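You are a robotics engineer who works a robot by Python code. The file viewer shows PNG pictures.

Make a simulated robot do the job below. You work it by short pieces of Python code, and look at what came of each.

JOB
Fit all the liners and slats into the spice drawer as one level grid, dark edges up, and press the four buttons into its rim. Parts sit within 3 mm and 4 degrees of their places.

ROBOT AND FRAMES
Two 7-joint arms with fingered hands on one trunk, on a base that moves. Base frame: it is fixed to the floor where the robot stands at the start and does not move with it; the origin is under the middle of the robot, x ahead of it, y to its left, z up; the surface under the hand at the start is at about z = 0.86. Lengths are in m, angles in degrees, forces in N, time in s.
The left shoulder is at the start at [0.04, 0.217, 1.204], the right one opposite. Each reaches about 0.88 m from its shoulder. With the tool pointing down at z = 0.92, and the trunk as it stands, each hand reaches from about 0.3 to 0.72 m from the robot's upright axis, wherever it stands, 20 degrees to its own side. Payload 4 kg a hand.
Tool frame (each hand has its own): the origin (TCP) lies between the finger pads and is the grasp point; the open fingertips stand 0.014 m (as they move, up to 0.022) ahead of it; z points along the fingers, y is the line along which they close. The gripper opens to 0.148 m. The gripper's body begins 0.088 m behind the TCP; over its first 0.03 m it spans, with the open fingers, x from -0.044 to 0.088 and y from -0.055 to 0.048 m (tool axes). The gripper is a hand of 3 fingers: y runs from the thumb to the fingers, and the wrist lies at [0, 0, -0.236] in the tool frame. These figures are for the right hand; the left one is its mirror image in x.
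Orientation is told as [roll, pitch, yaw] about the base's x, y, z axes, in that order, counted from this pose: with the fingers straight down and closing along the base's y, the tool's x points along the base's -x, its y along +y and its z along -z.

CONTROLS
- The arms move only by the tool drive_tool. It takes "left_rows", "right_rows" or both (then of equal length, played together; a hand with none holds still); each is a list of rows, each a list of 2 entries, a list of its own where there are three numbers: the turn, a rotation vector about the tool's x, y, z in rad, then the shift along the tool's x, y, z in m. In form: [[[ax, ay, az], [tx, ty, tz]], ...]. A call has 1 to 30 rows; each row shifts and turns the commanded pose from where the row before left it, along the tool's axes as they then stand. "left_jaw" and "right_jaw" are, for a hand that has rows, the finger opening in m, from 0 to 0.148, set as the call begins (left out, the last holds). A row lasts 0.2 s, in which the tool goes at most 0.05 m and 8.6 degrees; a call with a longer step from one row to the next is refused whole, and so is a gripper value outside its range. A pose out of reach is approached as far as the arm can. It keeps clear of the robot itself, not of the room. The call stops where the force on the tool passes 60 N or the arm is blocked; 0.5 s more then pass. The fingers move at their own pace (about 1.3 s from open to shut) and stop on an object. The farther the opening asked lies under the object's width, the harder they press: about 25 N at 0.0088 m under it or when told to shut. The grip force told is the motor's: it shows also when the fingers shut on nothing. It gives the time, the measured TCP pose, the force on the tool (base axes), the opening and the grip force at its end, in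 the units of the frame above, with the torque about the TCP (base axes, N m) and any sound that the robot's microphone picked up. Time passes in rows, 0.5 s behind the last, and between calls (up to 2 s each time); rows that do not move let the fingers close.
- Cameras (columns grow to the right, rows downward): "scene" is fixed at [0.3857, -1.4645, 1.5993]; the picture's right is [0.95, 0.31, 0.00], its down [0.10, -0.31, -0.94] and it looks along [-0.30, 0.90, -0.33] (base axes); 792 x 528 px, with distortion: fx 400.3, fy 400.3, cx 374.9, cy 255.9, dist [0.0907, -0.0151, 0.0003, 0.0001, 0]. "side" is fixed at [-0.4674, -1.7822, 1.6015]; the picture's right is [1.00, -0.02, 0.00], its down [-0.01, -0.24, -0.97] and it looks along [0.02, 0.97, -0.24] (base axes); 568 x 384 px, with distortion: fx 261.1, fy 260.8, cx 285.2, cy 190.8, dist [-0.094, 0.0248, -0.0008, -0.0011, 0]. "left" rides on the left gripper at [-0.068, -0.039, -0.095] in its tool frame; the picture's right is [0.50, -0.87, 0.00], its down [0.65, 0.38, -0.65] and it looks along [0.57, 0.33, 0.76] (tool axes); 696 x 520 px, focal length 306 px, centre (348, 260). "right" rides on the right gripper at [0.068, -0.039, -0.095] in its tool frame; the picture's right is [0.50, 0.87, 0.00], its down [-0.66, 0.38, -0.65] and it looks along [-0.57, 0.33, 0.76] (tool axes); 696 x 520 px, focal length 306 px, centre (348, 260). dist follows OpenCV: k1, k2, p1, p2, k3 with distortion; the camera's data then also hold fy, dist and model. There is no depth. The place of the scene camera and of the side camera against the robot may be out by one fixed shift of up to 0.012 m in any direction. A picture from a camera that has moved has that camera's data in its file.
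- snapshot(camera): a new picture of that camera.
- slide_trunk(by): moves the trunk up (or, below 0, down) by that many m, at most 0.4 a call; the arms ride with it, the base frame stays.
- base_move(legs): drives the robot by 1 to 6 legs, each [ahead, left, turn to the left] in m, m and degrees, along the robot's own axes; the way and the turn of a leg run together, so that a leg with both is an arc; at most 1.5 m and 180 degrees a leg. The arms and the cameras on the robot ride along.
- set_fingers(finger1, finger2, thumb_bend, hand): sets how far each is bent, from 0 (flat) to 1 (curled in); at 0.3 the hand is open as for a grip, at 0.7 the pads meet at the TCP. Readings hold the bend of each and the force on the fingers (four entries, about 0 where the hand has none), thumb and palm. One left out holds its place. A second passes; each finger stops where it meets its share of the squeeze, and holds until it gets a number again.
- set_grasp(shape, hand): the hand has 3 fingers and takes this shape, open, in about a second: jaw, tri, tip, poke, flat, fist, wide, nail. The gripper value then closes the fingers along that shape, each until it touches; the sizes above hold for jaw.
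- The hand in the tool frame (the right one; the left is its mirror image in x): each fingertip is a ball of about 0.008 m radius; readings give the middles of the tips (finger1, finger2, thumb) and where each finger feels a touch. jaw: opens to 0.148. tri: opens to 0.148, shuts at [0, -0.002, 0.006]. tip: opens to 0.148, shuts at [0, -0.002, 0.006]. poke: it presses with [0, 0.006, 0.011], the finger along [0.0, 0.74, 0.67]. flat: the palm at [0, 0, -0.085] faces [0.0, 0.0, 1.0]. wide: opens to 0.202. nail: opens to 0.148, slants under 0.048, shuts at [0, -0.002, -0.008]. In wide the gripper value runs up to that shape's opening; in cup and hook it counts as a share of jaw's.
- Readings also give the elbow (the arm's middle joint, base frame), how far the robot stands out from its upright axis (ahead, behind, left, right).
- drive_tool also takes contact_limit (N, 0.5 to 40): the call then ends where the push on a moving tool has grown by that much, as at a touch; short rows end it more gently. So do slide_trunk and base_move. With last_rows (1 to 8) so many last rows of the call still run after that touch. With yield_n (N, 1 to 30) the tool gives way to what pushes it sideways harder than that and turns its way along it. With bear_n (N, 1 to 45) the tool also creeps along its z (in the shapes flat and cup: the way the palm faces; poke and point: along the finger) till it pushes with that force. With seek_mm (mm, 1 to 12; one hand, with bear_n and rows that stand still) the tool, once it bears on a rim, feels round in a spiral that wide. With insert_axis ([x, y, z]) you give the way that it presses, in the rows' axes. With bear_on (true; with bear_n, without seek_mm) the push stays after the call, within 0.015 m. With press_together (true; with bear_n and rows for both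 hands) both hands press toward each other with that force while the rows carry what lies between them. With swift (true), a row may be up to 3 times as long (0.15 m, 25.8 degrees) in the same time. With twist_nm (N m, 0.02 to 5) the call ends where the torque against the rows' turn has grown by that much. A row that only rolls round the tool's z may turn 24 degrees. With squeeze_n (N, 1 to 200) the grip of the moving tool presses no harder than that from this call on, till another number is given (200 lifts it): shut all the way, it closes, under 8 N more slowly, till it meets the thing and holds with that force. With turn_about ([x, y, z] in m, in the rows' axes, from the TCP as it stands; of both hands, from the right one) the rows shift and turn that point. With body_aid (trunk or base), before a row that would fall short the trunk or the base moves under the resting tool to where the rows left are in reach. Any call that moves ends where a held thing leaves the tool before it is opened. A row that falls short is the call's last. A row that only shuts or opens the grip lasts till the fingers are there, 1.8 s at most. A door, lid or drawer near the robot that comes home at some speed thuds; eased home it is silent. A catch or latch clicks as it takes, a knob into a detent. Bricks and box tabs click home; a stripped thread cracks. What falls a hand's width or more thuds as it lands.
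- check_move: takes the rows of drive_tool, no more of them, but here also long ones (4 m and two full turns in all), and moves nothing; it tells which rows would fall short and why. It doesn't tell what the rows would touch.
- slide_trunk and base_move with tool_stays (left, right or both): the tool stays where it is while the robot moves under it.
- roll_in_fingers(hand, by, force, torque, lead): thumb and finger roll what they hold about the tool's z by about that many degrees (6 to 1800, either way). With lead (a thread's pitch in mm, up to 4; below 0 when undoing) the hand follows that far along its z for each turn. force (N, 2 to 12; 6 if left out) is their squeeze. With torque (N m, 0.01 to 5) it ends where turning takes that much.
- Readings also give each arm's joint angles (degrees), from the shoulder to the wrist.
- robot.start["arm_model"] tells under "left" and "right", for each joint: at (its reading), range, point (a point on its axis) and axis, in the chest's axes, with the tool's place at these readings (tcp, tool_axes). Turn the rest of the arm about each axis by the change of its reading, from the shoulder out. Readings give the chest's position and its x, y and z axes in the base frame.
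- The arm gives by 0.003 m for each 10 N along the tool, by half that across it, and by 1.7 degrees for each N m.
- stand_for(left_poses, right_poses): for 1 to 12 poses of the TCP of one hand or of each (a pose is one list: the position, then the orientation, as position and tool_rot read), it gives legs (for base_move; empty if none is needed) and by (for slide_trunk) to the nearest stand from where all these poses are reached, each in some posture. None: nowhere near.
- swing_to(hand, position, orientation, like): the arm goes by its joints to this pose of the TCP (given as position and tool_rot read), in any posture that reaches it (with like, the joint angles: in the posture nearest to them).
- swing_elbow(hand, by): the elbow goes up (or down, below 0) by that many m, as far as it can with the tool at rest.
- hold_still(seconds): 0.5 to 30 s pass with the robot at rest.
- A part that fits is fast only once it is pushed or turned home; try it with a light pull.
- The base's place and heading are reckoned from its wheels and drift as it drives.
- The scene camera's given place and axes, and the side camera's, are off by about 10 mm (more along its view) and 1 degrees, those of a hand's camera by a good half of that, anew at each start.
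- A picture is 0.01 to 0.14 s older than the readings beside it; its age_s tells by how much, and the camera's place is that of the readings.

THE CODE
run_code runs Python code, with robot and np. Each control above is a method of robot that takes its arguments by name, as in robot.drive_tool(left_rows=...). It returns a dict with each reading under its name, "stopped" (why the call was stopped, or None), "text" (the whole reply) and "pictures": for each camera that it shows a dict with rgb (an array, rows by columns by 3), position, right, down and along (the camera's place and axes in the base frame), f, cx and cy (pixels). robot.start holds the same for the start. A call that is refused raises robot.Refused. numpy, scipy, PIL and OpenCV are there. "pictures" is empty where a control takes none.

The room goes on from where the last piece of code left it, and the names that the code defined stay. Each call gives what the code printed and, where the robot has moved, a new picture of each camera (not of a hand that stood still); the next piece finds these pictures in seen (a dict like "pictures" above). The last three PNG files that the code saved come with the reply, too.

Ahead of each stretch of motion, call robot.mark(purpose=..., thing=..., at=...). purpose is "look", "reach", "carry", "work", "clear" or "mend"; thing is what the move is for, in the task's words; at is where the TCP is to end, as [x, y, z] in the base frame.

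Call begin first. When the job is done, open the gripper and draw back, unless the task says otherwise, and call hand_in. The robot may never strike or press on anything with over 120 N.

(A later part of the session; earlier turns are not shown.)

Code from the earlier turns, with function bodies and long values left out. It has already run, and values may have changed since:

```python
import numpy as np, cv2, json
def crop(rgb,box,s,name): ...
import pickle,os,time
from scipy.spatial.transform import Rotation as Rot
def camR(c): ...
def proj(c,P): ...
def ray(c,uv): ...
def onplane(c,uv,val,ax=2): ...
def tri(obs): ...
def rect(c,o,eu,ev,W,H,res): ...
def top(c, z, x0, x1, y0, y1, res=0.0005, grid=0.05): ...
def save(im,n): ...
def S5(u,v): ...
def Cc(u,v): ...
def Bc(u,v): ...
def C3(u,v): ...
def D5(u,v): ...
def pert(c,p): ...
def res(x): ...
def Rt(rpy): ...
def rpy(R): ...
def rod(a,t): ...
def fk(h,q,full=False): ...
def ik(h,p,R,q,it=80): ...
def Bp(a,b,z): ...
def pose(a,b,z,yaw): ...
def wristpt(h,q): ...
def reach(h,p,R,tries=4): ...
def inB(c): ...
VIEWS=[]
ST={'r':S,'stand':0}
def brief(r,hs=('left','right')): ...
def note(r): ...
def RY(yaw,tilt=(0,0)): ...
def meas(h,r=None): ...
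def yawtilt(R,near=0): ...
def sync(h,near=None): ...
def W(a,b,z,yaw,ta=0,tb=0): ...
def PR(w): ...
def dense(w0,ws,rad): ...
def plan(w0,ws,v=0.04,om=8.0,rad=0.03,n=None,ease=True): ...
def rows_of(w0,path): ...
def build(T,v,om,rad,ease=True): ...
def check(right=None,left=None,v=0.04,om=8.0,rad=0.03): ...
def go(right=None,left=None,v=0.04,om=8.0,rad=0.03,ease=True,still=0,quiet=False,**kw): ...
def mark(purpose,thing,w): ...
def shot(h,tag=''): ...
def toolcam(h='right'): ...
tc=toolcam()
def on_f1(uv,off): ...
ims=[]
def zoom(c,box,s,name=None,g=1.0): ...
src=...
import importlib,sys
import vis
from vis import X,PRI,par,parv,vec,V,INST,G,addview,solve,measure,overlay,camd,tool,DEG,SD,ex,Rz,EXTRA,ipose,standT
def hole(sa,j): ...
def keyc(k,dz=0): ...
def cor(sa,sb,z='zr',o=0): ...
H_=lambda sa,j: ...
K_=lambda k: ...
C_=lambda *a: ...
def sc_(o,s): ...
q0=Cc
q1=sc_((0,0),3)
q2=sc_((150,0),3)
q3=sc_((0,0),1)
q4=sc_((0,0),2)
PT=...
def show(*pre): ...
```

```python
def drawer():
    g=G(); Wa,Wb,tw,zf,zr,tb=X['Wa'],X['Wb'],X['tw'],X['zf'],X['zr'],X['twb']
    for sa in (-1,1):
        g.e([sa*Wa,-Wb,zr],[sa*Wa,Wb,zr],tag='rim'); g.e([sa*(Wa+tw),-Wb-tb,zr],[sa*(Wa+tw),Wb,zr],tag='rim')
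        g.e([sa*Wa,-Wb,zf],[sa*Wa,Wb,zf],[((-sa,0,0),0.05)],tag='floor')
        g.e([-Wa,sa*Wb,zr],[Wa,sa*Wb,zr],tag='rim'); g.e([-Wa,sa*Wb,zf],[Wa,sa*Wb,zf],[((0,-sa,0),0.05)],tag='floor')
        g.b([sa*Wa,-Wb-tb,zf-.015],[sa*(Wa+tw),Wb+tb,zr]); g.b([-Wa,sa*Wb,zf-.015],[Wa,sa*(Wb+tb),zr])
        for j in (0,1):
            c=np.array(hole(sa,j)); r=X['hr']
            for k in range(6):
                t=k*np.pi/3; n=np.array([np.cos(t),np.sin(t),0]); tg=np.array([-n[1],n[0],0])
                g.e(c+n*r-tg*r*.55,c+n*r+tg*r*.55,tag='hole',dark=tuple(-n))
    g.e([-Wa-tw,-Wb-tb,zr],[Wa+tw,-Wb-tb,zr],tag='rim')
    fa,fz,y0=X['fa'],X['fz'],Wb+X['fb']; y1=y0+X['ft']
    g.e([-Wa-tw,y0,zr],[Wa+tw,y0,zr],[((0,-1,0),0.05)],tag='front'); g.e([-fa,y0,fz],[fa,y0,fz],tag='front'); g.e([-fa,y1,fz],[fa,y1,fz],tag='front')
    for sa in (-1,1): g.e([sa*fa,y0,fz],[sa*fa,y1,fz],tag='front')
    g.b([-fa,y0,zf-.015],[fa,y1,fz])
    for k,n,t in [('n',(1,0,0),(0,1,0)),('f',(-1,0,0),(0,1,0)),('r',(0,1,0),(1,0,0)),('l',(0,-1,0),(1,0,0))]:
        c=np.array(keyc(k)); n=np.array(n,float)*X['kd']/2; t=np.array(t,float)*X['kw']/2; dz=np.array([0,0,-X['kh']])
        for u,v in [(n,t),(-n,t),(t,n),(-t,n)]:
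            un=u/np.linalg.norm(u)
            g.e(c+u-v,c+u+v,[(tuple(-un),0.0)],tag='key',dark=tuple(-un)); g.e(c+u-v+dz,c+u+v+dz,[(tuple(un),0.0)],tag='key',dark=(0,0,1))
    return g.done()
par('twb',.013,.002); X['fb']=.013
INST['D']=dict(mode='world',shape=drawer)
for i in range(7): V[i]['insts']=['D']
for rng in (3,2,1.5):
    for i in range(7): measure(i,rng)
    solve(range(7),lambda k:True,it=3,verbose=rng==1.5,pts=rng>2)
show('W','t','z','h','k','f'); show('s'); show('right','left')
save(overlay(2,(130,0,600,380),3),'a.png'); save(overlay(5,(190,60,660,420),3),'b.png')
save(top(camd(4),0.926,0.15,0.40,-0.28,0.28,0.0004,0.02),'c.png')
```

```text
view 0 right n 301 med 0.14 >1px 0.02 dt [ 0.5  0.1 -0.1] dr [ 0.03 -0.05 -0.05] 
view 1 left n 199 med 0.10 >1px 0.00 dt [-0.5 -0.2  0.2] dr [-0.01  0.04  0.  ] 
view 2 right n 629 med 0.14 >1px 0.02 dt [-0.1 -0.5  0.6] dr [0.   0.01 0.04] 
view 3 left n 445 med 0.17 >1px 0.16 dt [ 0.5  0.7 -0.5] dr [ 0.08 -0.02 -0.02] 
view 4 right n 626 med 0.16 >1px 0.00 dt [-0.6 -0.5  0.1] dr [0.01 0.03 0.02] 
view 5 left n 765 med 0.19 >1px 0.03 dt [ 0.3 -0.2  0.2] dr [ 0.03 -0.05  0.04] 
view 6 right n 328 med 0.18 >1px 0.01 dt [-0.1  0.4 -0.6] dr [-0.04 -0.05 -0.  ] 
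Wa=139.74(0.52)  Wb=239.83(0.86)  tw=11.98(0.06)  zf=875.89(2.63)  zr=936.28(2.56)  hb0=-147.82(0.56)  hb1=140.14(0.52)  hr=4.44(0.05)  kn=79.50(0.34)  kf=-37.57(0.28)  kr=44.70(0.34)  kl=-8.79(0.22)  kw=12.37(0.18)  kd=11.29(0.13)  kh=7.77(0.23)  fz=956.39(2.54)  fa=163.69(0.63)  ft=17.89(0.11)  fb=12.11(0.11)  twb=11.91(0.11)
s0.t0=5.43(1.04)  s0.t1=-5.99(1.05)  s0.t2=0.10(0.81)  s0.r0=0.02(0.08)  s0.r1=-0.01(0.08)  s0.r2=-0.16(0.23)  s1.t0=2.88(0.88)  s1.t1=-2.74(0.88)  s1.t2=-0.24(0.80)  s1.r0=0.04(0.06)  s1.r1=-0.01(0.07)  s1.r2=0.21(0.21)
right.t0=0.01(1.52)  right.t1=0.11(1.46)  right.t2=-0.81(2.43)  right.r0=-0.01(0.08)  right.r1=-0.03(0.09)  right.r2=-0.17(0.22)  right.f=305504.59(49.68)  left.t0=4.78(0.78)  left.t1=8.46(0.82)  left.t2=3.07(2.47)  left.r0=-0.57(0.10)  left.r1=0.56(0.10)  left.r2=-0.48(0.22)  left.f=305498.32(49.90)
at 10 s; pictures: a.png, b.png, c.png
```

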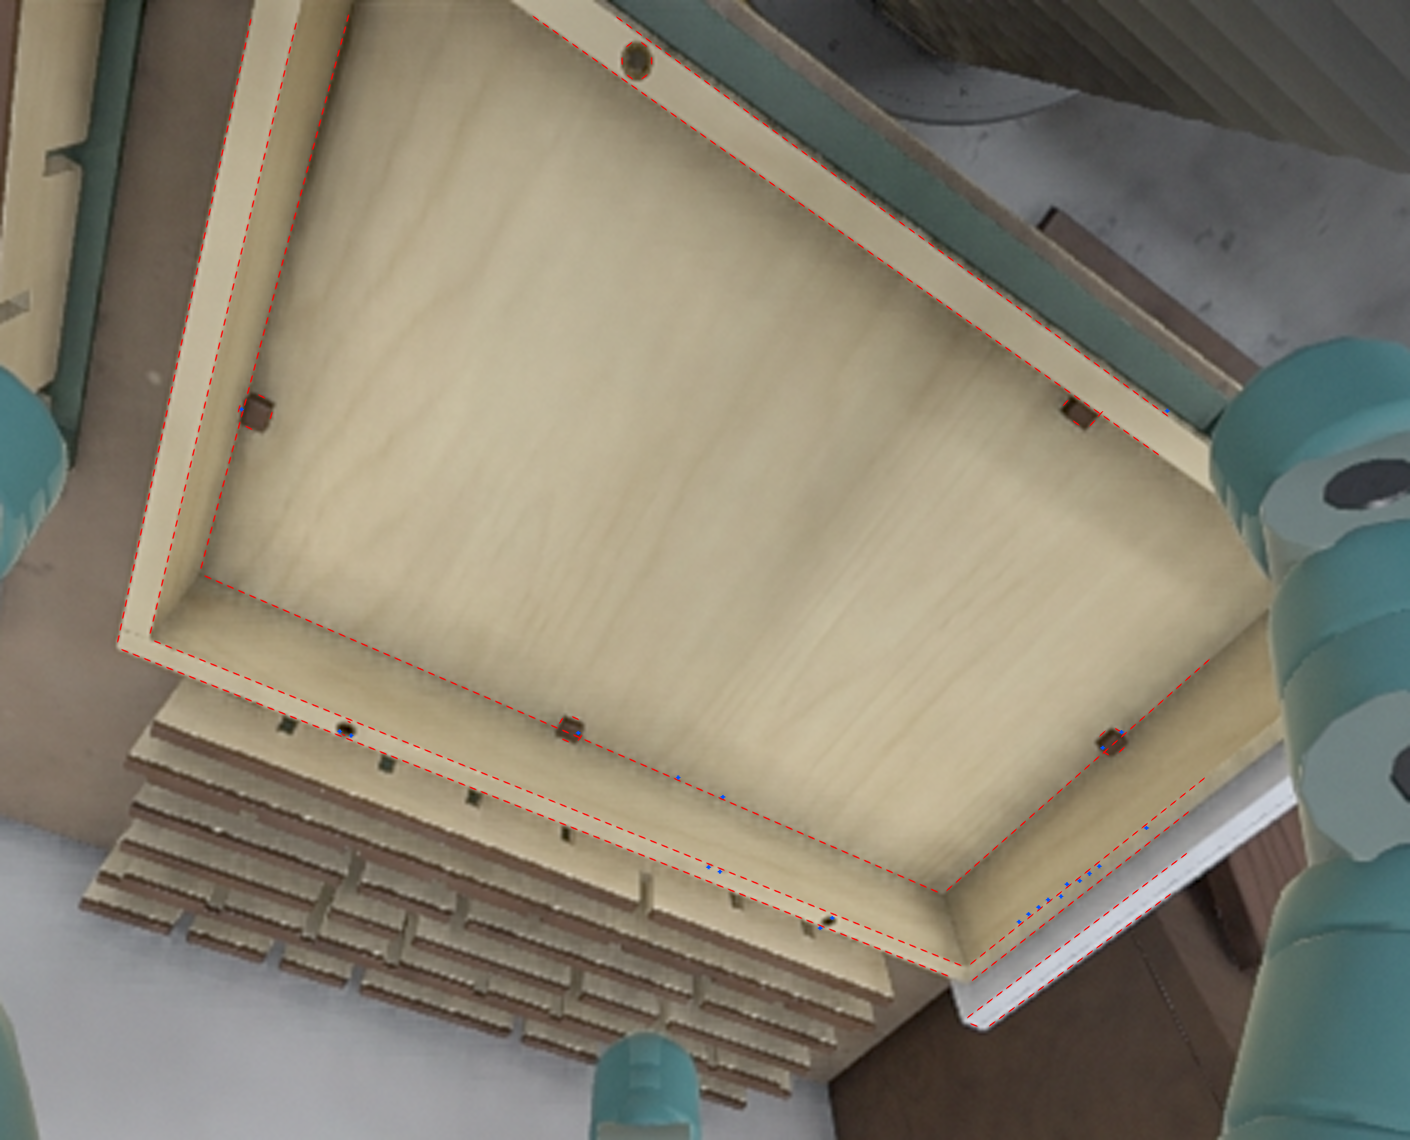

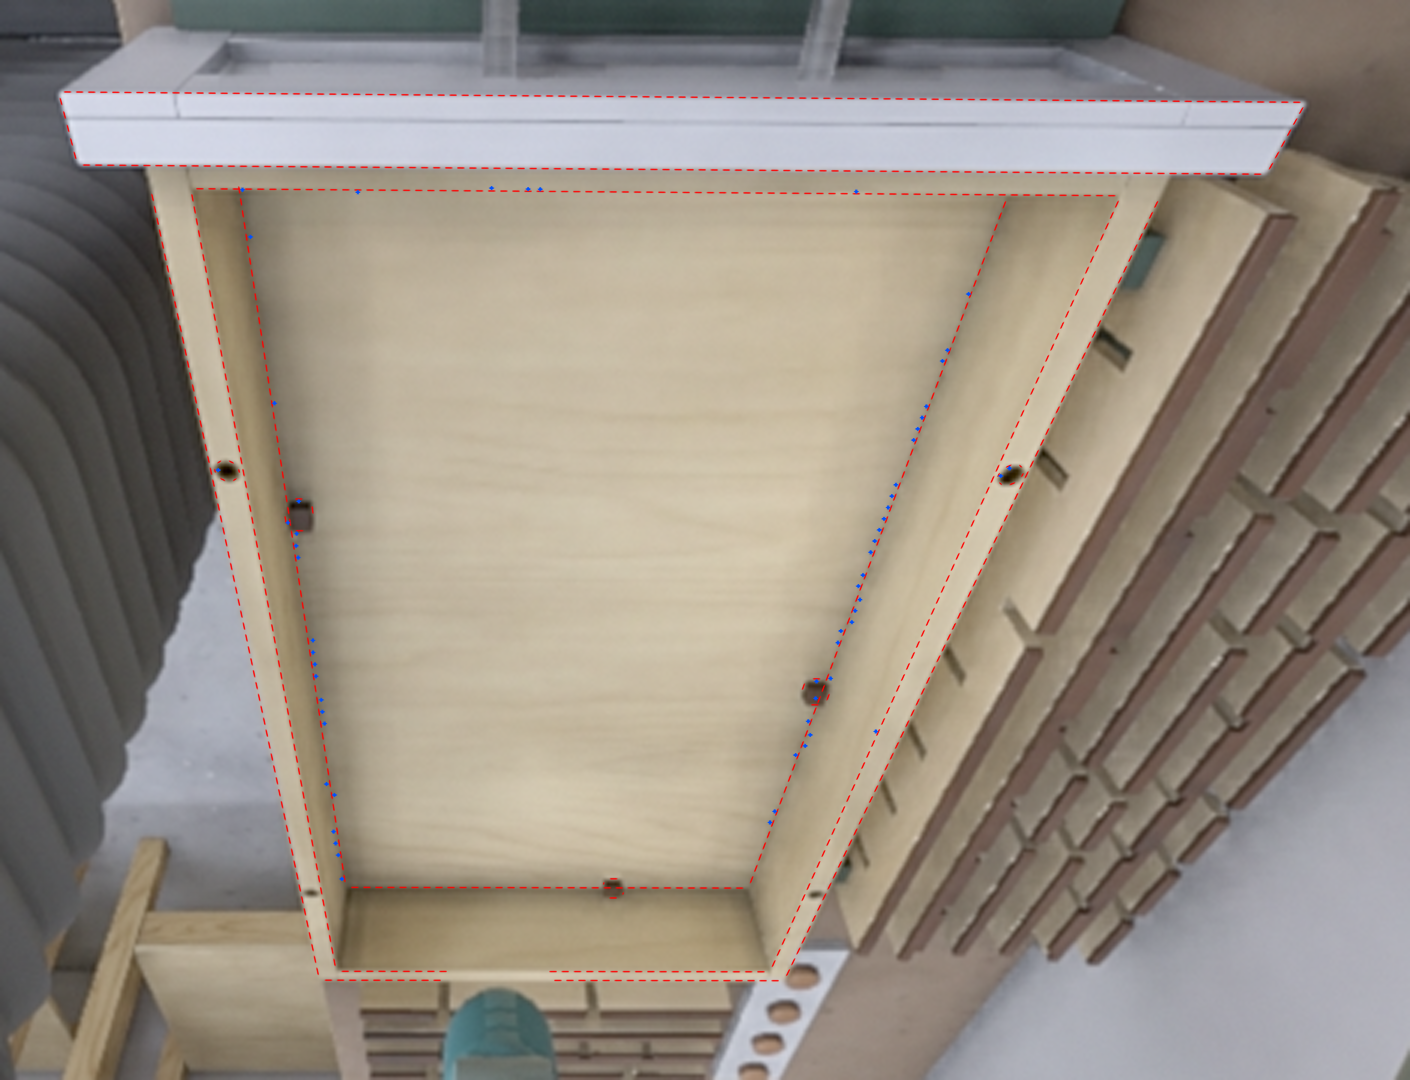

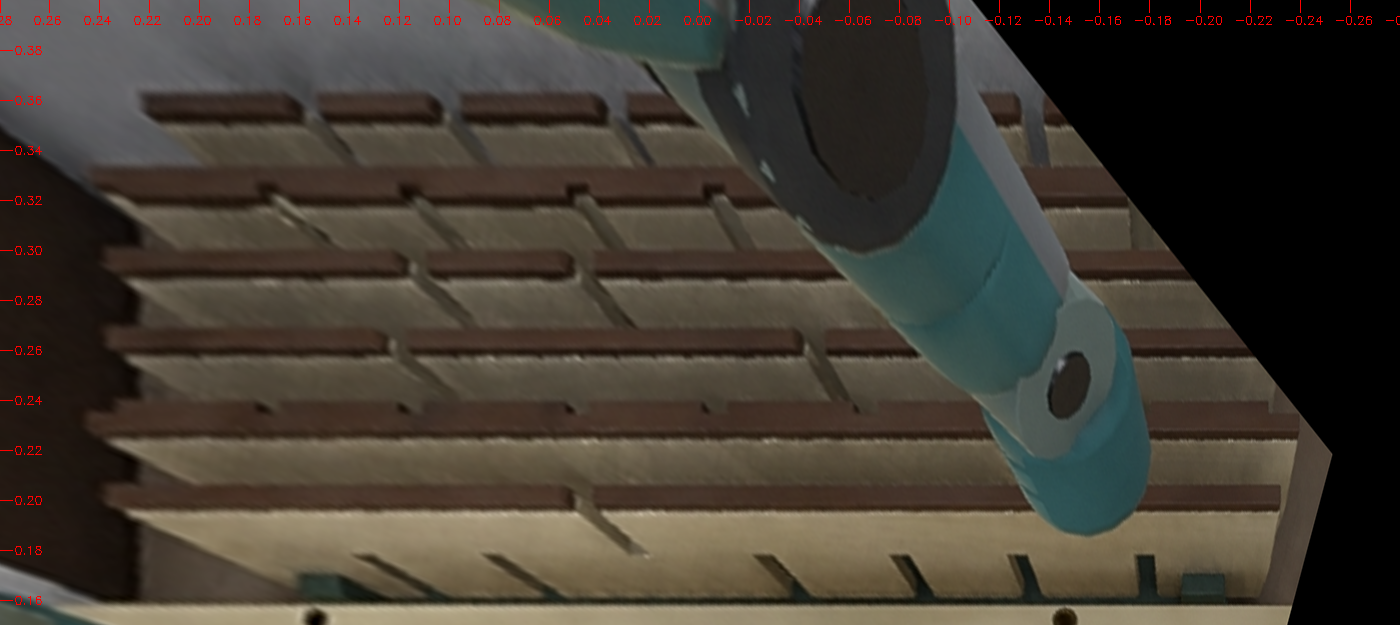

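```python
for k,v in [('Wa',.14),('Wb',.24)]: par(k,v,0.0002,True)
for k,v,s in [('H',.052,.004),('ts',.0065,.001),('tl',.011,.001),('tbd',.0015,.0007),('Ll',.463,.005),('Lli',.478,.004),('Ls',.263,.005),('Lsi',.263,.005),('nw',.008,.001),('nwb',.008,.001),('nws',.0095,.001),('ndt',.027,.003),('ndb',.027,.003),('gd',.004,.001),('gw',.008,.001),('rb',.012,.002)]: par(k,v,s)
GB0=[-.172,-.117,-.066,-.009,.045,.109,.164]
for j,v in enumerate(GB0): par('gb%d'%j,v,.004)
for j,v in enumerate([-.078,-.028,.022,.08]): par('ga%d'%j,v,.01)
def board(kind,tops=(),side=0,key=None):
    long=kind[0]=='L'; lin=side!=0
    def f():
        g=G(); H=X['H']; tb=X['tbd']; t=(X['tl'] if lin else X['ts'])/2; L=X[('Ll' if long else 'Ls')+('i' if lin else '')]/2
        pos=[X[('gb%d' if long else 'ga%d')%j] for j in range(7 if long else 4)]
        g.b([-L,-t,-H],[L,t,0])
        for sy in (-1,1):
            fc=[((0,sy,0),0.03)]; nf=[((0,-sy,0),-0.0),((0,0,1),0.1)]; y=sy*t
            gro=lin and sy==side; Le=L-(X['rb'] if gro and long else 0)
            cuts=[pos[j] for j in (range(len(pos)) if gro else tops)]; xs=[-Le+.001]+[x+d for x in cuts for d in(-.0065,.0065)]+[Le-.001]
            for k in range(0,len(xs),2):
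                g.e([xs[k],y,-tb],[xs[k+1],y,-tb],fc,'band',dark=(0,0,1)); g.e([xs[k],y,0],[xs[k+1],y,0],nf,'sil')
            cuts=[pos[j] for j in range(len(pos)) if (gro or (not lin and j not in tops))]; xs=[-L+.015]+[x+d for x in cuts for d in(-.009,.009)]+[L-.015]
            fv=[((0,sy,0),0.15)]
            for k in range(0,len(xs),2): g.e([xs[k],sy*X['tlb' if lin else 'tsb']/2,-H],[xs[k+1],sy*X['tlb' if lin else 'tsb']/2,-H],fv,'bot')
            for sx in (-1,1):
                if not(gro and long): g.e([sx*L,y,-.003],[sx*L,y,-.028],fv+[((-sx,0,0),0.0)],'end')
                else: g.e([sx*Le,y,-.003],[sx*Le,y,-.028],fv+[((-sx,0,0),0.0)],'rab')
            if not lin:
                for j,x in enumerate(pos):
                    if j in tops: z0,z1,w=-.004,-X['ndt'],X['nw']/2
                    else: z0,z1,w=-H+.010,-H+X['ndb'],X['nwb']/2
                    for sx in(-1,1): g.e([x+sx*w,y,z0],[x+sx*w,y,z1],fv,'nv' if j in tops else 'nb')
                    g.e([x-w,y,z1],[x+w,y,z1],fv,'nd')
            elif gro:
                for x in pos:
                    w=X['gw']/2; yb=y-sy*X['gd']
                    for sx in(-1,1): g.e([x+sx*w,y,-.004],[x+sx*w,y,-H+.01],fv,'gv')
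                    g.e([x-w,yb,-tb],[x+w,yb,-tb],fc,'gb',dark=(0,0,1)); g.e([x-w,yb,0],[x+w,yb,0],nf,'gb')
                    for sx in(-1,1):
                        g.e([x+sx*w,yb,0],[x+sx*w,y,0],[((sx,0,0),0.0)],'gs',dark=(sx,0,0)); g.e([x+sx*w,yb,-tb],[x+sx*w,y,-tb],[((-sx,0,0),0.03)],'gs',dark=(0,0,1))
        for sx in (-1,1):
            y0,y1=(-t,t) if not(lin and long) else (-side*t,side*(t-X['gd']))
            g.e([sx*L,y0,0],[sx*L,y1,0],[((-sx,0,0),0.0),((0,0,1),0.1)],'te'); g.e([sx*L,y0,-tb],[sx*L,y1,-tb],[((sx,0,0),0.03)],'te',dark=(0,0,1))
            for j in tops:
                x=pos[j]; g.e([x+sx*X['nws']/2,-t,0],[x+sx*X['nws']/2,t,0],[((sx,0,0),0.0),((0,0,1),0.1)],'tn'); g.e([x+sx*X['nw']/2,-t,-tb],[x+sx*X['nw']/2,t,-tb],[((-sx,0,0),0.03)],'tn',dark=(0,0,1))
        return g.done()
    return f
par('tlb',.011,.002); par('tsb',.0065,.002)
SH={'L1':board('L',(4,)),'L2':board('L',side=-1),'L3':board('L',(1,4,5)),'L4':board('L',(1,2,4,5)),'L5':board('L',side=1),'L6':board('L',(0,1,2,4,5,6))}
def free_inst(n,base,p,yaw,st=(.004,.004,.003),sr=(1.5,.2,.5)):
    INST[n]=dict(mode='free',shape=SH[base],yaw=yaw,base=base); parv(n+'.t',p,list(st),True); parv(n+'.r',[0,0,0],list(np.array(sr)*DEG),True)
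for k,(b,yaw) in enumerate([(0,90),(0,90),(0,270),(0,90),(0,90),(-.0155,90)]):
    n='L%d'%(k+1); free_inst(n,n,[.199+.031*k,b-0.0005,.929],yaw)
LR=['L%d'%k for k in range(1,7)]
par('zrack',.929,.004)
RACKED=list(LR)
EXTRA[:]=[(lambda n=n:(X[n+'.t2']-X['zrack'])/0.0002) for n in LR]
for i in (0,2,4,5,6): V[i]['insts']=['D']+LR
save(overlay(6,(0,0,400,400),3,dots=False),'a.png'); save(overlay(4,(0,0,400,400),3,dots=False),'b.png')
```

```text
at 10 s; pictures: a.png, b.png
```

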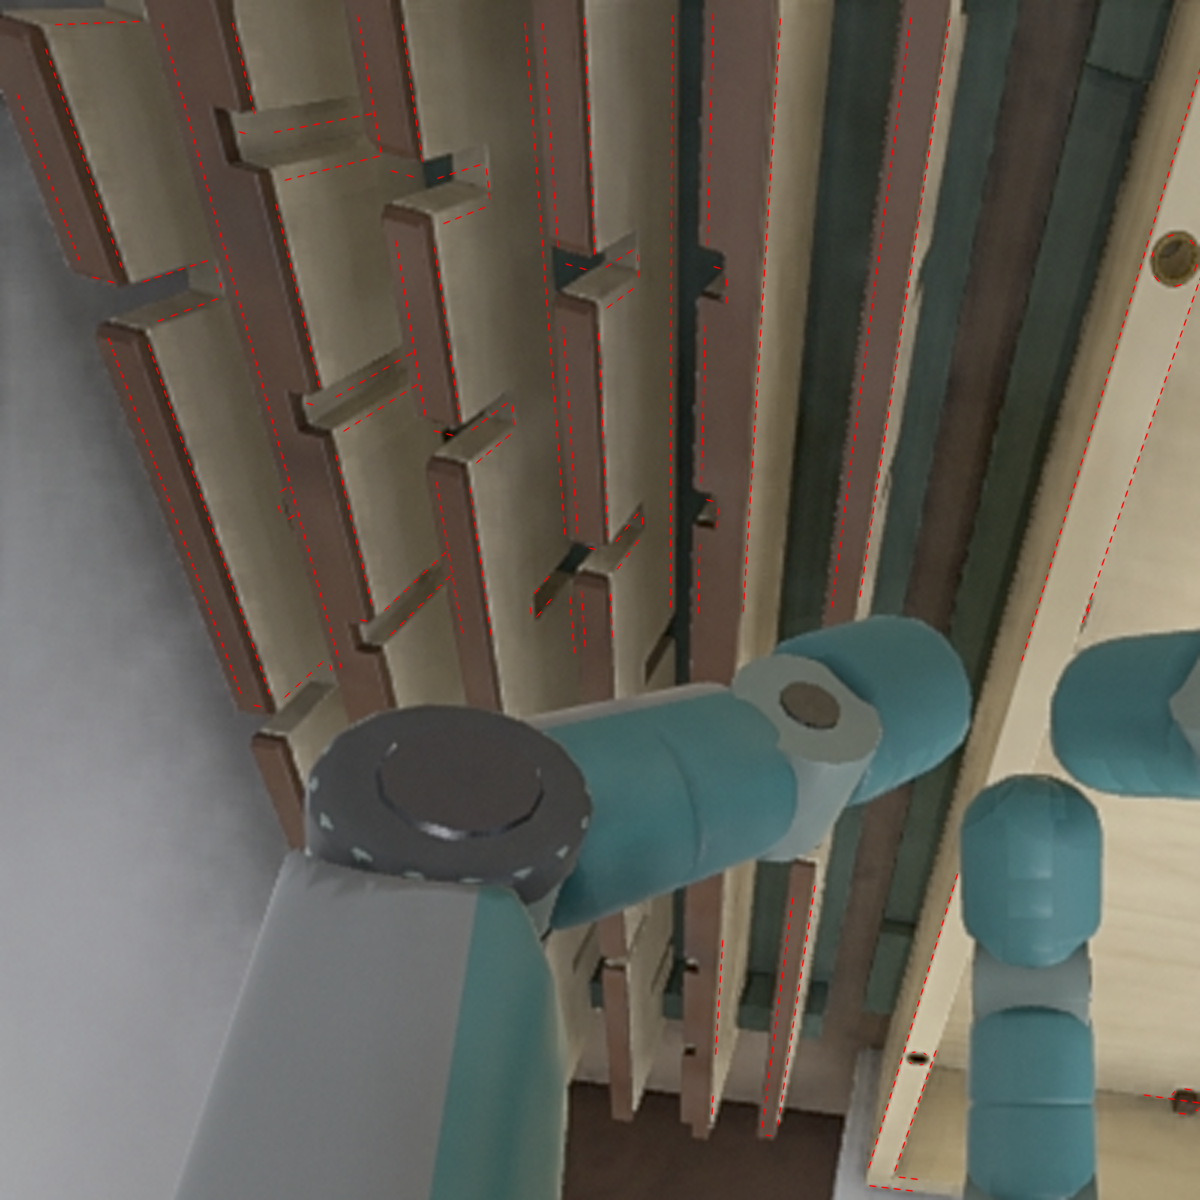

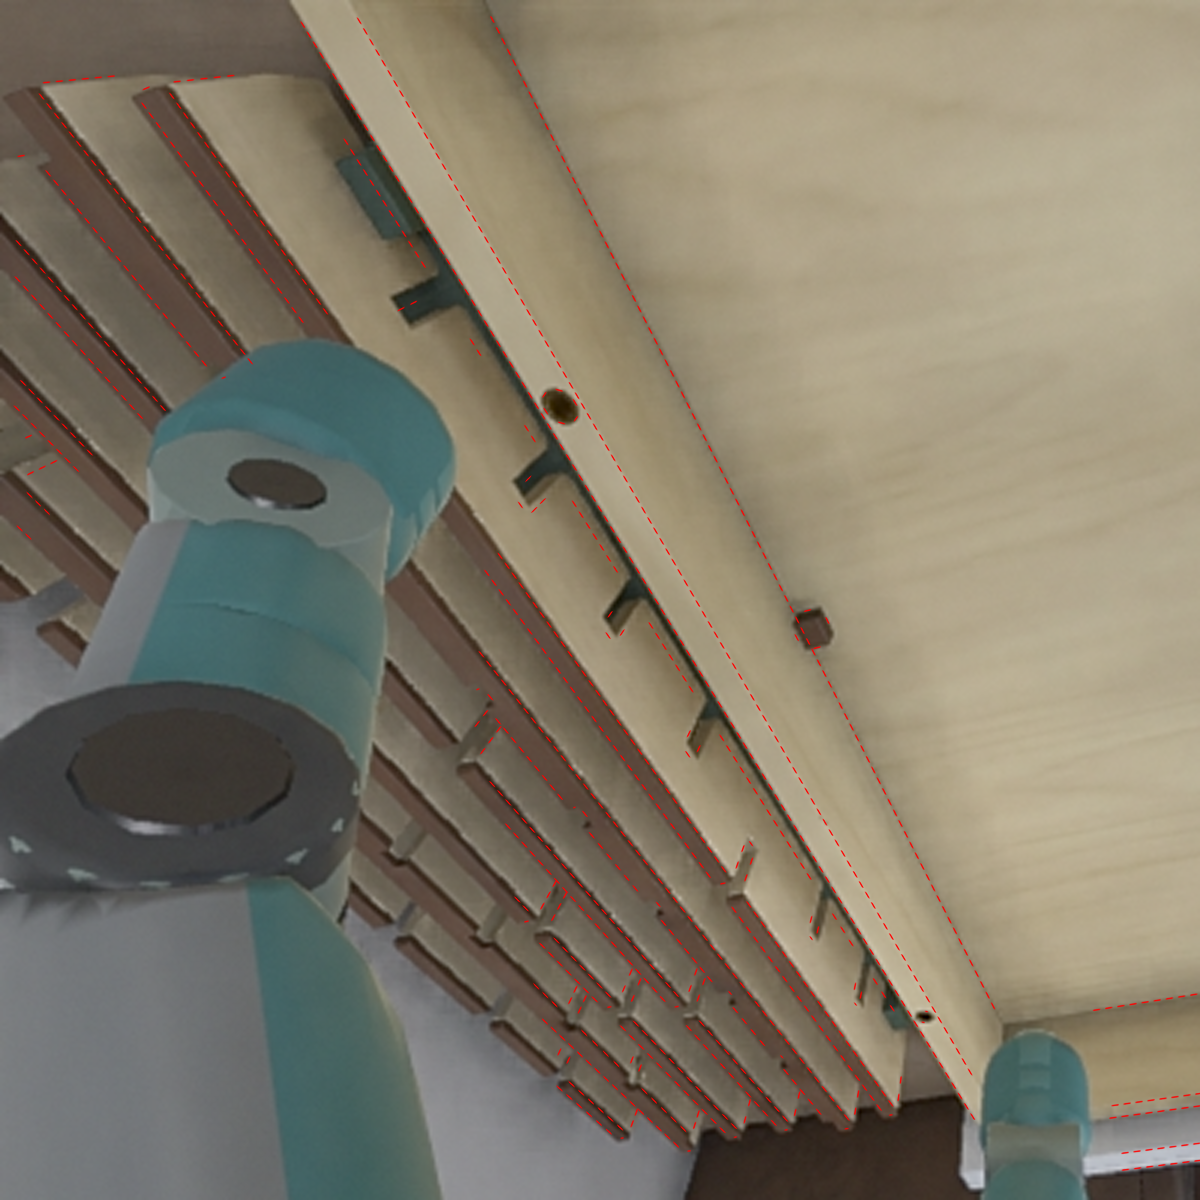

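```python
for k,v,s in [('H',.056,.004),('ts',.008,.001),('tl',.012,.001),('tbd',.002,.0007),('tsb',.008,.002),('tlb',.012,.002),('nw',.009,.001),('nwb',.009,.001),('gw',.009,.001),('nws',.011,.001),('ndb',.029,.003),('ndt',.029,.003)]: par(k,v,s,True)
for n in LR: X[n+'.t0']+=0.0008; X[n+'.t2']=.930; X[n+'.t1']-=0.0008
X['L6.t1']+=0.002; X['L5.t0']+=0.001; X['L5.t1']-=.001
t=time.time()
VS=list(range(7))
for rng,tags in ((3,('band','sil','rim','hole','key','front','floor','te','tn','gs')),(2.5,None),(2,None),(1.5,None)):
    for i in VS: measure(i,rng,tags=tags)
    solve(VS,lambda k:True,it=2,verbose=rng==1.5,pts=False)
print(time.time()-t)
show('W','t','z','h','k','f','H','n','g','rb','Ll'); show('s'); show('right','left')
for n in LR: show(n+'.')
save(overlay(6,(0,0,400,400),3),'a.png'); save(overlay(4,(0,0,400,400),3),'b.png'); save(overlay(5,(440,90,696,400),4),'c.png')
```

```text
view 0 right n 674 med 0.09 >1px 0.01 dt [ 0.5  0.1 -0.2] dr [ 0.04 -0.06 -0.05] 
view 1 left n 200 med 0.10 >1px 0.00 dt [-0.5 -0.1  0.2] dr [-0.01  0.05  0.  ] 
view 2 right n 1258 med 0.09 >1px 0.01 dt [-0.  -0.5  0.7] dr [0.01 0.02 0.03] 
view 3 left n 446 med 0.18 >1px 0.15 dt [ 0.6  0.7 -0.5] dr [ 0.1  -0.02 -0.02] 
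view 4 right n 1262 med 0.13 >1px 0.02 dt [-0.9 -0.5  0.3] dr [-0.01 -0.04 -0.01] 
view 5 left n 1505 med 0.13 >1px 0.02 dt [ 0.3 -0.2  0.2] dr [ 0.05 -0.05  0.04] 
view 6 right n 1083 med 0.14 >1px 0.00 dt [ 0.1  0.5 -0.7] dr [-0.06 -0.01  0.04] 
7.843788385391235
Wa=139.93(0.11)  Wb=239.99(0.17)  tw=12.00(0.05)  zf=875.42(0.18)  zr=935.91(0.15)  hb0=-147.86(0.17)  hb1=140.19(0.18)  hr=4.47(0.05)  kn=79.53(0.20)  kf=-37.53(0.23)  kr=44.66(0.29)  kl=-8.79(0.21)  kw=12.38(0.18)  kd=11.35(0.12)  kh=7.79(0.23)  fz=956.00(0.17)  fa=164.00(0.17)  ft=17.92(0.09)  fb=12.10(0.10)  twb=11.91(0.11)  H=59.02(0.88)  ts=7.73(0.07)  tl=11.99(0.07)  tbd=3.60(0.08)  Ll=464.03(0.40)  Lli=479.19(0.46)  nw=9.09(0.08)  nwb=8.93(0.16)  nws=10.30(0.22)  ndt=29.92(0.33)  ndb=29.97(0.85)  gd=4.92(0.19)  gw=4.97(0.15)  rb=11.65(0.75)  gb0=-175.49(0.21)  gb1=-119.86(0.15)  gb2=-67.91(0.13)  gb3=-7.88(0.16)  gb4=45.99(0.13)  gb5=111.89(0.16)  gb6=163.62(0.27)  ga0=-78.00(0.00)  ga1=-28.00(0.00)  ga2=22.00(0.00)  ga3=80.00(0.00)  tlb=12.00(2.00)  tsb=8.10(0.95)  zrack=929.00(0.00)
s0.t0=5.26(0.93)  s0.t1=-5.83(1.03)  s0.t2=0.02(0.79)  s0.r0=0.03(0.08)  s0.r1=-0.01(0.08)  s0.r2=-0.12(0.22)  s1.t0=2.81(0.83)  s1.t1=-2.54(0.66)  s1.t2=-0.17(0.78)  s1.r0=0.05(0.06)  s1.r1=-0.01(0.06)  s1.r2=0.24(0.21)
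right.t0=0.17(1.33)  right.t1=0.02(0.95)  right.t2=-0.68(0.91)  right.r0=0.01(0.08)  right.r1=-0.02(0.08)  right.r2=-0.14(0.22)  right.f=305503.30(49.09)  left.t0=4.88(0.73)  left.t1=8.22(0.77)  left.t2=3.02(0.97)  left.r0=-0.57(0.10)  left.r1=0.54(0.09)  left.r2=-0.45(0.22)  left.f=305503.14(49.77)
L1.t0=200.19(0.17)  L1.t1=0.04(0.13)  L1.t2=929.07(0.12)  L1.r0=-0.00(0.21)  L1.r1=-0.02(0.04)  L1.r2=-0.01(0.03)
L2.t0=231.33(0.21)  L2.t1=0.15(0.17)  L2.t2=929.00(0.12)  L2.r0=-0.33(0.71)  L2.r1=-0.03(0.05)  L2.r2=-0.01(0.04)
L3.t0=262.22(0.23)  L3.t1=0.05(0.14)  L3.t2=929.05(0.11)  L3.r0=0.20(0.28)  L3.r1=0.05(0.04)  L3.r2=0.03(0.04)
L4.t0=293.38(0.25)  L4.t1=-0.01(0.15)  L4.t2=928.98(0.11)  L4.r0=0.11(0.27)  L4.r1=-0.04(0.05)  L4.r2=0.02(0.05)
L5.t0=324.25(0.29)  L5.t1=-2.26(0.16)  L5.t2=929.04(0.13)  L5.r0=-0.31(0.43)  L5.r1=-0.12(0.06)  L5.r2=0.12(0.06)
L6.t0=355.69(0.33)  L6.t1=-13.13(0.17)  L6.t2=928.87(0.13)  L6.r0=0.74(0.68)  L6.r1=-0.05(0.06)  L6.r2=0.05(0.07)
at 10 s; pictures: a.png, b.png, c.png
```

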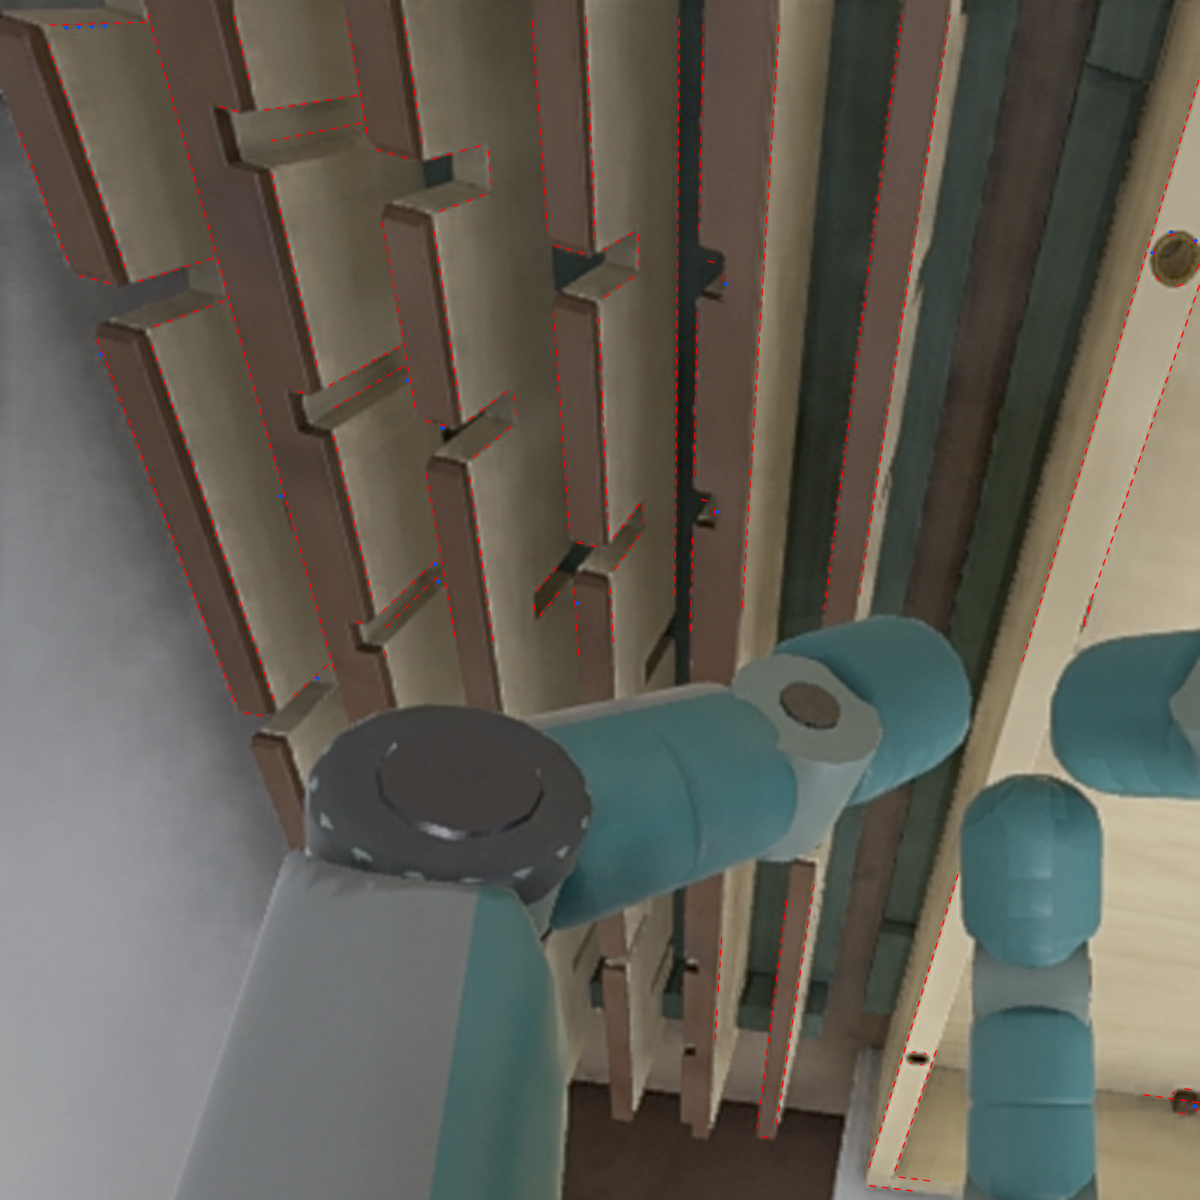

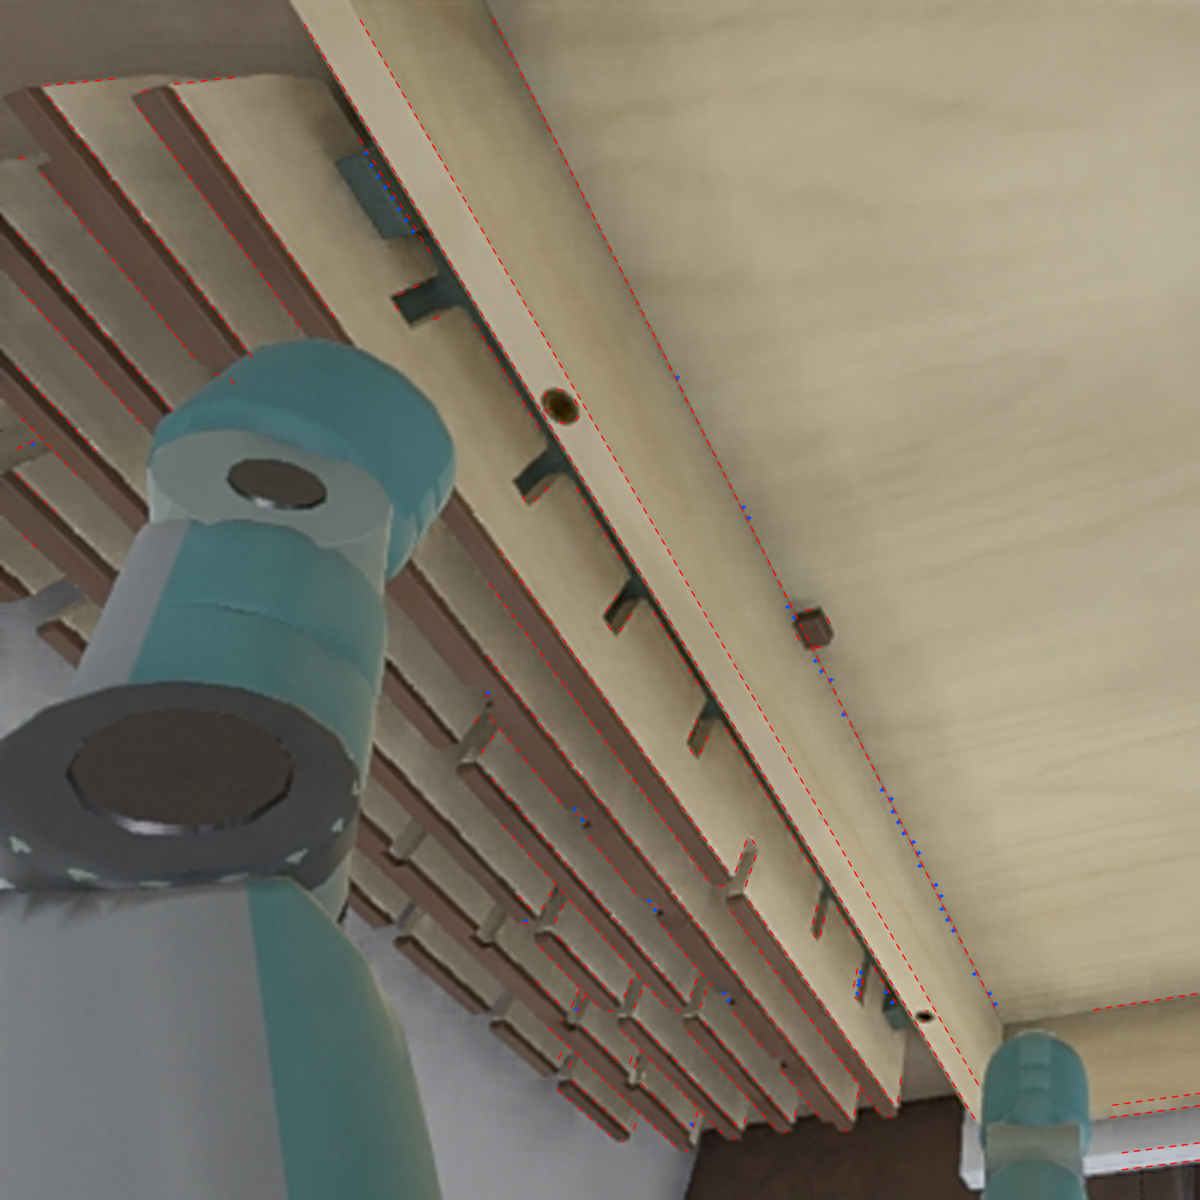

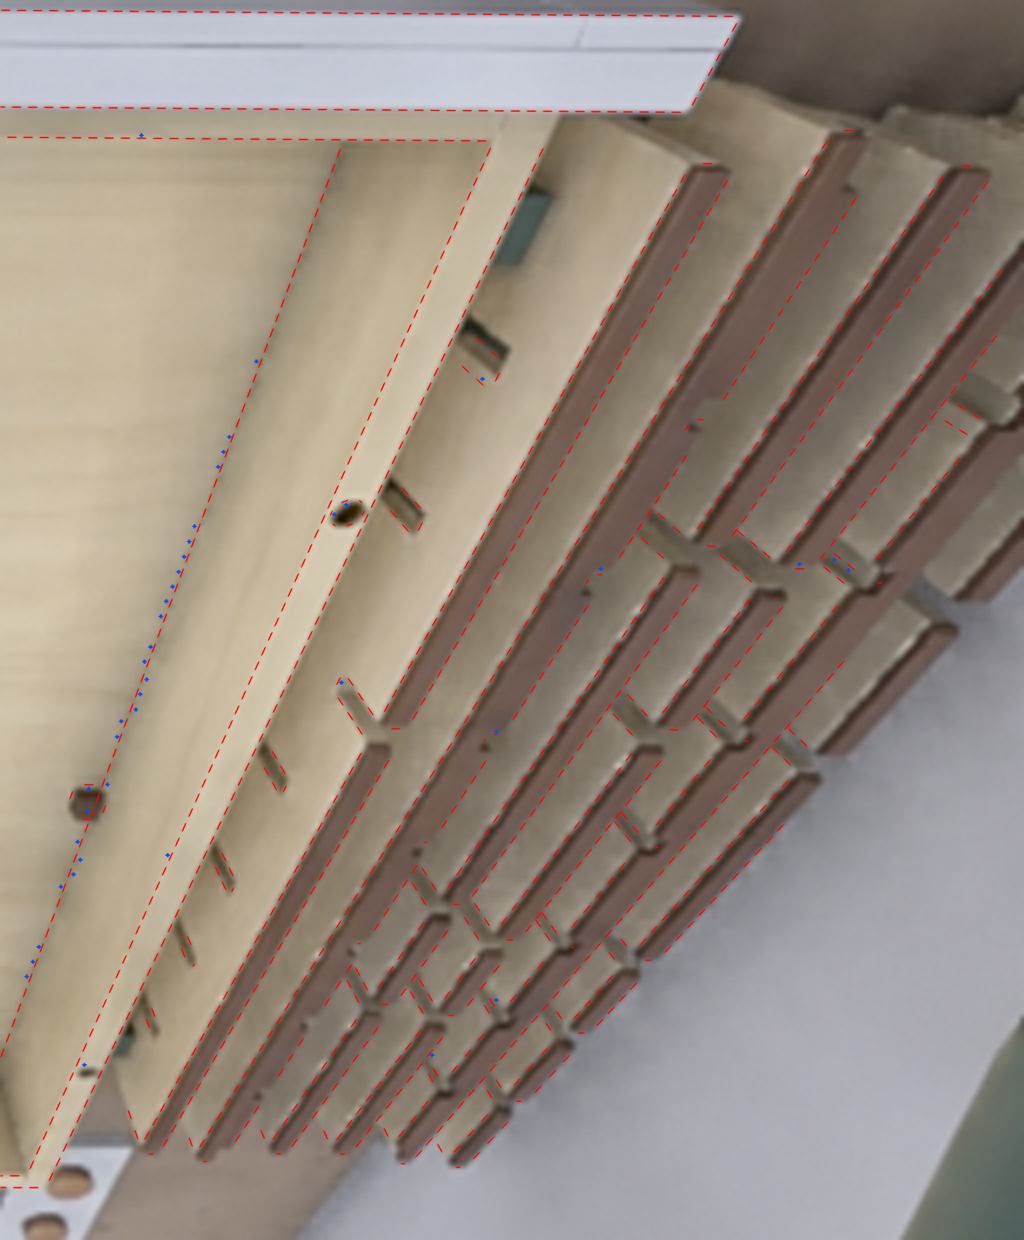

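```python
for k,v,s in [('H',.060,.0005),('gw',.009,.0003),('gd',.005,.0003),('gb6',.168,.002),('gb0',-.176,.002),('rb',.012,.001),('ts',.008,.0003),('tl',.012,.0003),('tsb',.008,.001),('tlb',.012,.001)]: par(k,v,s,True)
X['L5.t1']=0; X['L5.r1']=0; X['L5.r2']=0
for rng in (1.5,1.2):
    for i in VS: measure(i,rng)
    solve(VS,lambda k:True,it=2,verbose=False,pts=False)
show('z','H','n','g','rb','Ll','t'); show('L5','L2'); show('right')
for i in VS:
    c=V[i]; print(i,'vis-cam',(vec('v%d.t'%i,3)*1e3).round(1),'tcp-cam',((c['Tr'][0]-c['Tc'][0])*1e3).round(1),(Rot.from_matrix(c['Tr'][1]@c['Tc'][1].T).as_rotvec()/DEG).round(2))
mark('reach','long liner',W(0.778,0.157,0.93,90))
r=note(robot.base_move(legs=[[0,0,26]],tool_stays='both')); ST['stand']+=1
brief(r); print(r['robot x, y, heading'],r['right_fingertips'],r['right_bend'],r['right_elbow'],r['left_elbow'])
```

```text
tw=12.00(0.05)  zf=875.42(0.17)  zr=935.93(0.15)  twb=11.92(0.11)  H=59.73(0.41)  ts=7.75(0.06)  tl=11.99(0.07)  tbd=3.60(0.08)  Ll=464.05(0.39)  Lli=479.00(0.45)  nw=9.10(0.08)  nwb=8.86(0.13)  nws=10.30(0.23)  ndt=29.83(0.31)  ndb=30.69(0.43)  gd=5.09(0.12)  gw=9.24(0.08)  rb=12.69(0.60)  gb0=-175.88(0.18)  gb1=-119.94(0.14)  gb2=-67.98(0.13)  gb3=-7.92(0.15)  gb4=46.00(0.12)  gb5=111.91(0.15)  gb6=167.86(0.20)  ga0=-78.00(0.00)  ga1=-28.00(0.00)  ga2=22.00(0.00)  ga3=80.00(0.00)  tlb=12.00(1.00)  tsb=7.36(0.51)  zrack=929.00(0.00)
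L2.t0=231.25(0.20)  L2.t1=0.04(0.16)  L2.t2=929.09(0.12)  L2.r0=-0.36(0.68)  L2.r1=-0.06(0.05)  L2.r2=0.02(0.04)  L5.t0=324.37(0.28)  L5.t1=-0.01(0.15)  L5.t2=928.95(0.12)  L5.r0=-0.13(0.35)  L5.r1=0.01(0.05)  L5.r2=-0.02(0.06)
right.t0=0.13(1.33)  right.t1=0.07(0.95)  right.t2=-0.78(0.91)  right.r0=0.02(0.08)  right.r1=-0.01(0.08)  right.r2=-0.15(0.22)  right.f=305497.53(49.05)
0 vis-cam [ 0.5  0.1 -0.1] tcp-cam [ 1.3  0.2 -1.4] [ 0.02 -0.01 -0.13]
1 vis-cam [-0.5 -0.1  0.1] tcp-cam [1.7 0.4 0.8] [ 0.1  -0.04 -0.08]
2 vis-cam [-0.  -0.5  0.7] tcp-cam [ 0.5 -0.3  0.5] [0.14 0.06 0.17]
3 vis-cam [ 0.6  0.6 -0.5] tcp-cam [ 0.6 -0.3  0.7] [ 0.01  0.16 -0.  ]
4 vis-cam [-0.9 -0.5  0.2] tcp-cam [-0.8 -0.2 -0.4] [-0.05  0.04 -0.02]
5 vis-cam [ 0.3 -0.2  0.3] tcp-cam [0.6 3.1 0.7] [-0.   -0.01  0.07]
6 vis-cam [ 0.1  0.5 -0.8] tcp-cam [-0.2  1.2 -0.3] [-0.15 -0.11 -0.  ]
t=14.4 stop=None
 left p=[0.4338, 0.4832, 1.1328] rpy=[-0.2, -0.1, 128.0] F=[-0.7, -0.7, -0.4] T=[0.0, 0.04, 0.01] w=0.2013 g=0.1 q=[102.8, 18.8, -77.3, 93.5, -126.5, 133.9, 33.3]
 right p=[0.6924, 0.149, 1.0409] rpy=[-0.1, 0.0, 82.5] F=[-0.3, 0.3, -0.2] T=[0.03, 0.05, -0.01] w=0.0300 g=0.1 q=[107.1, 55.9, -102.0, 92.1, -117.3, 111.9, 39.3]
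[0.0624, 0.1795, 33.0] [[0.0206, 0.0112, 0.0056], [-0.0202, 0.0109, 0.0062], [-0.0003, -0.0224, 0.0061]] [0.62, 0.62, 0.62] [0.5581, -0.0982, 1.2639] [0.2175, 0.6429, 1.2901]
at 14 s; pictures: scene, right, left, side
```

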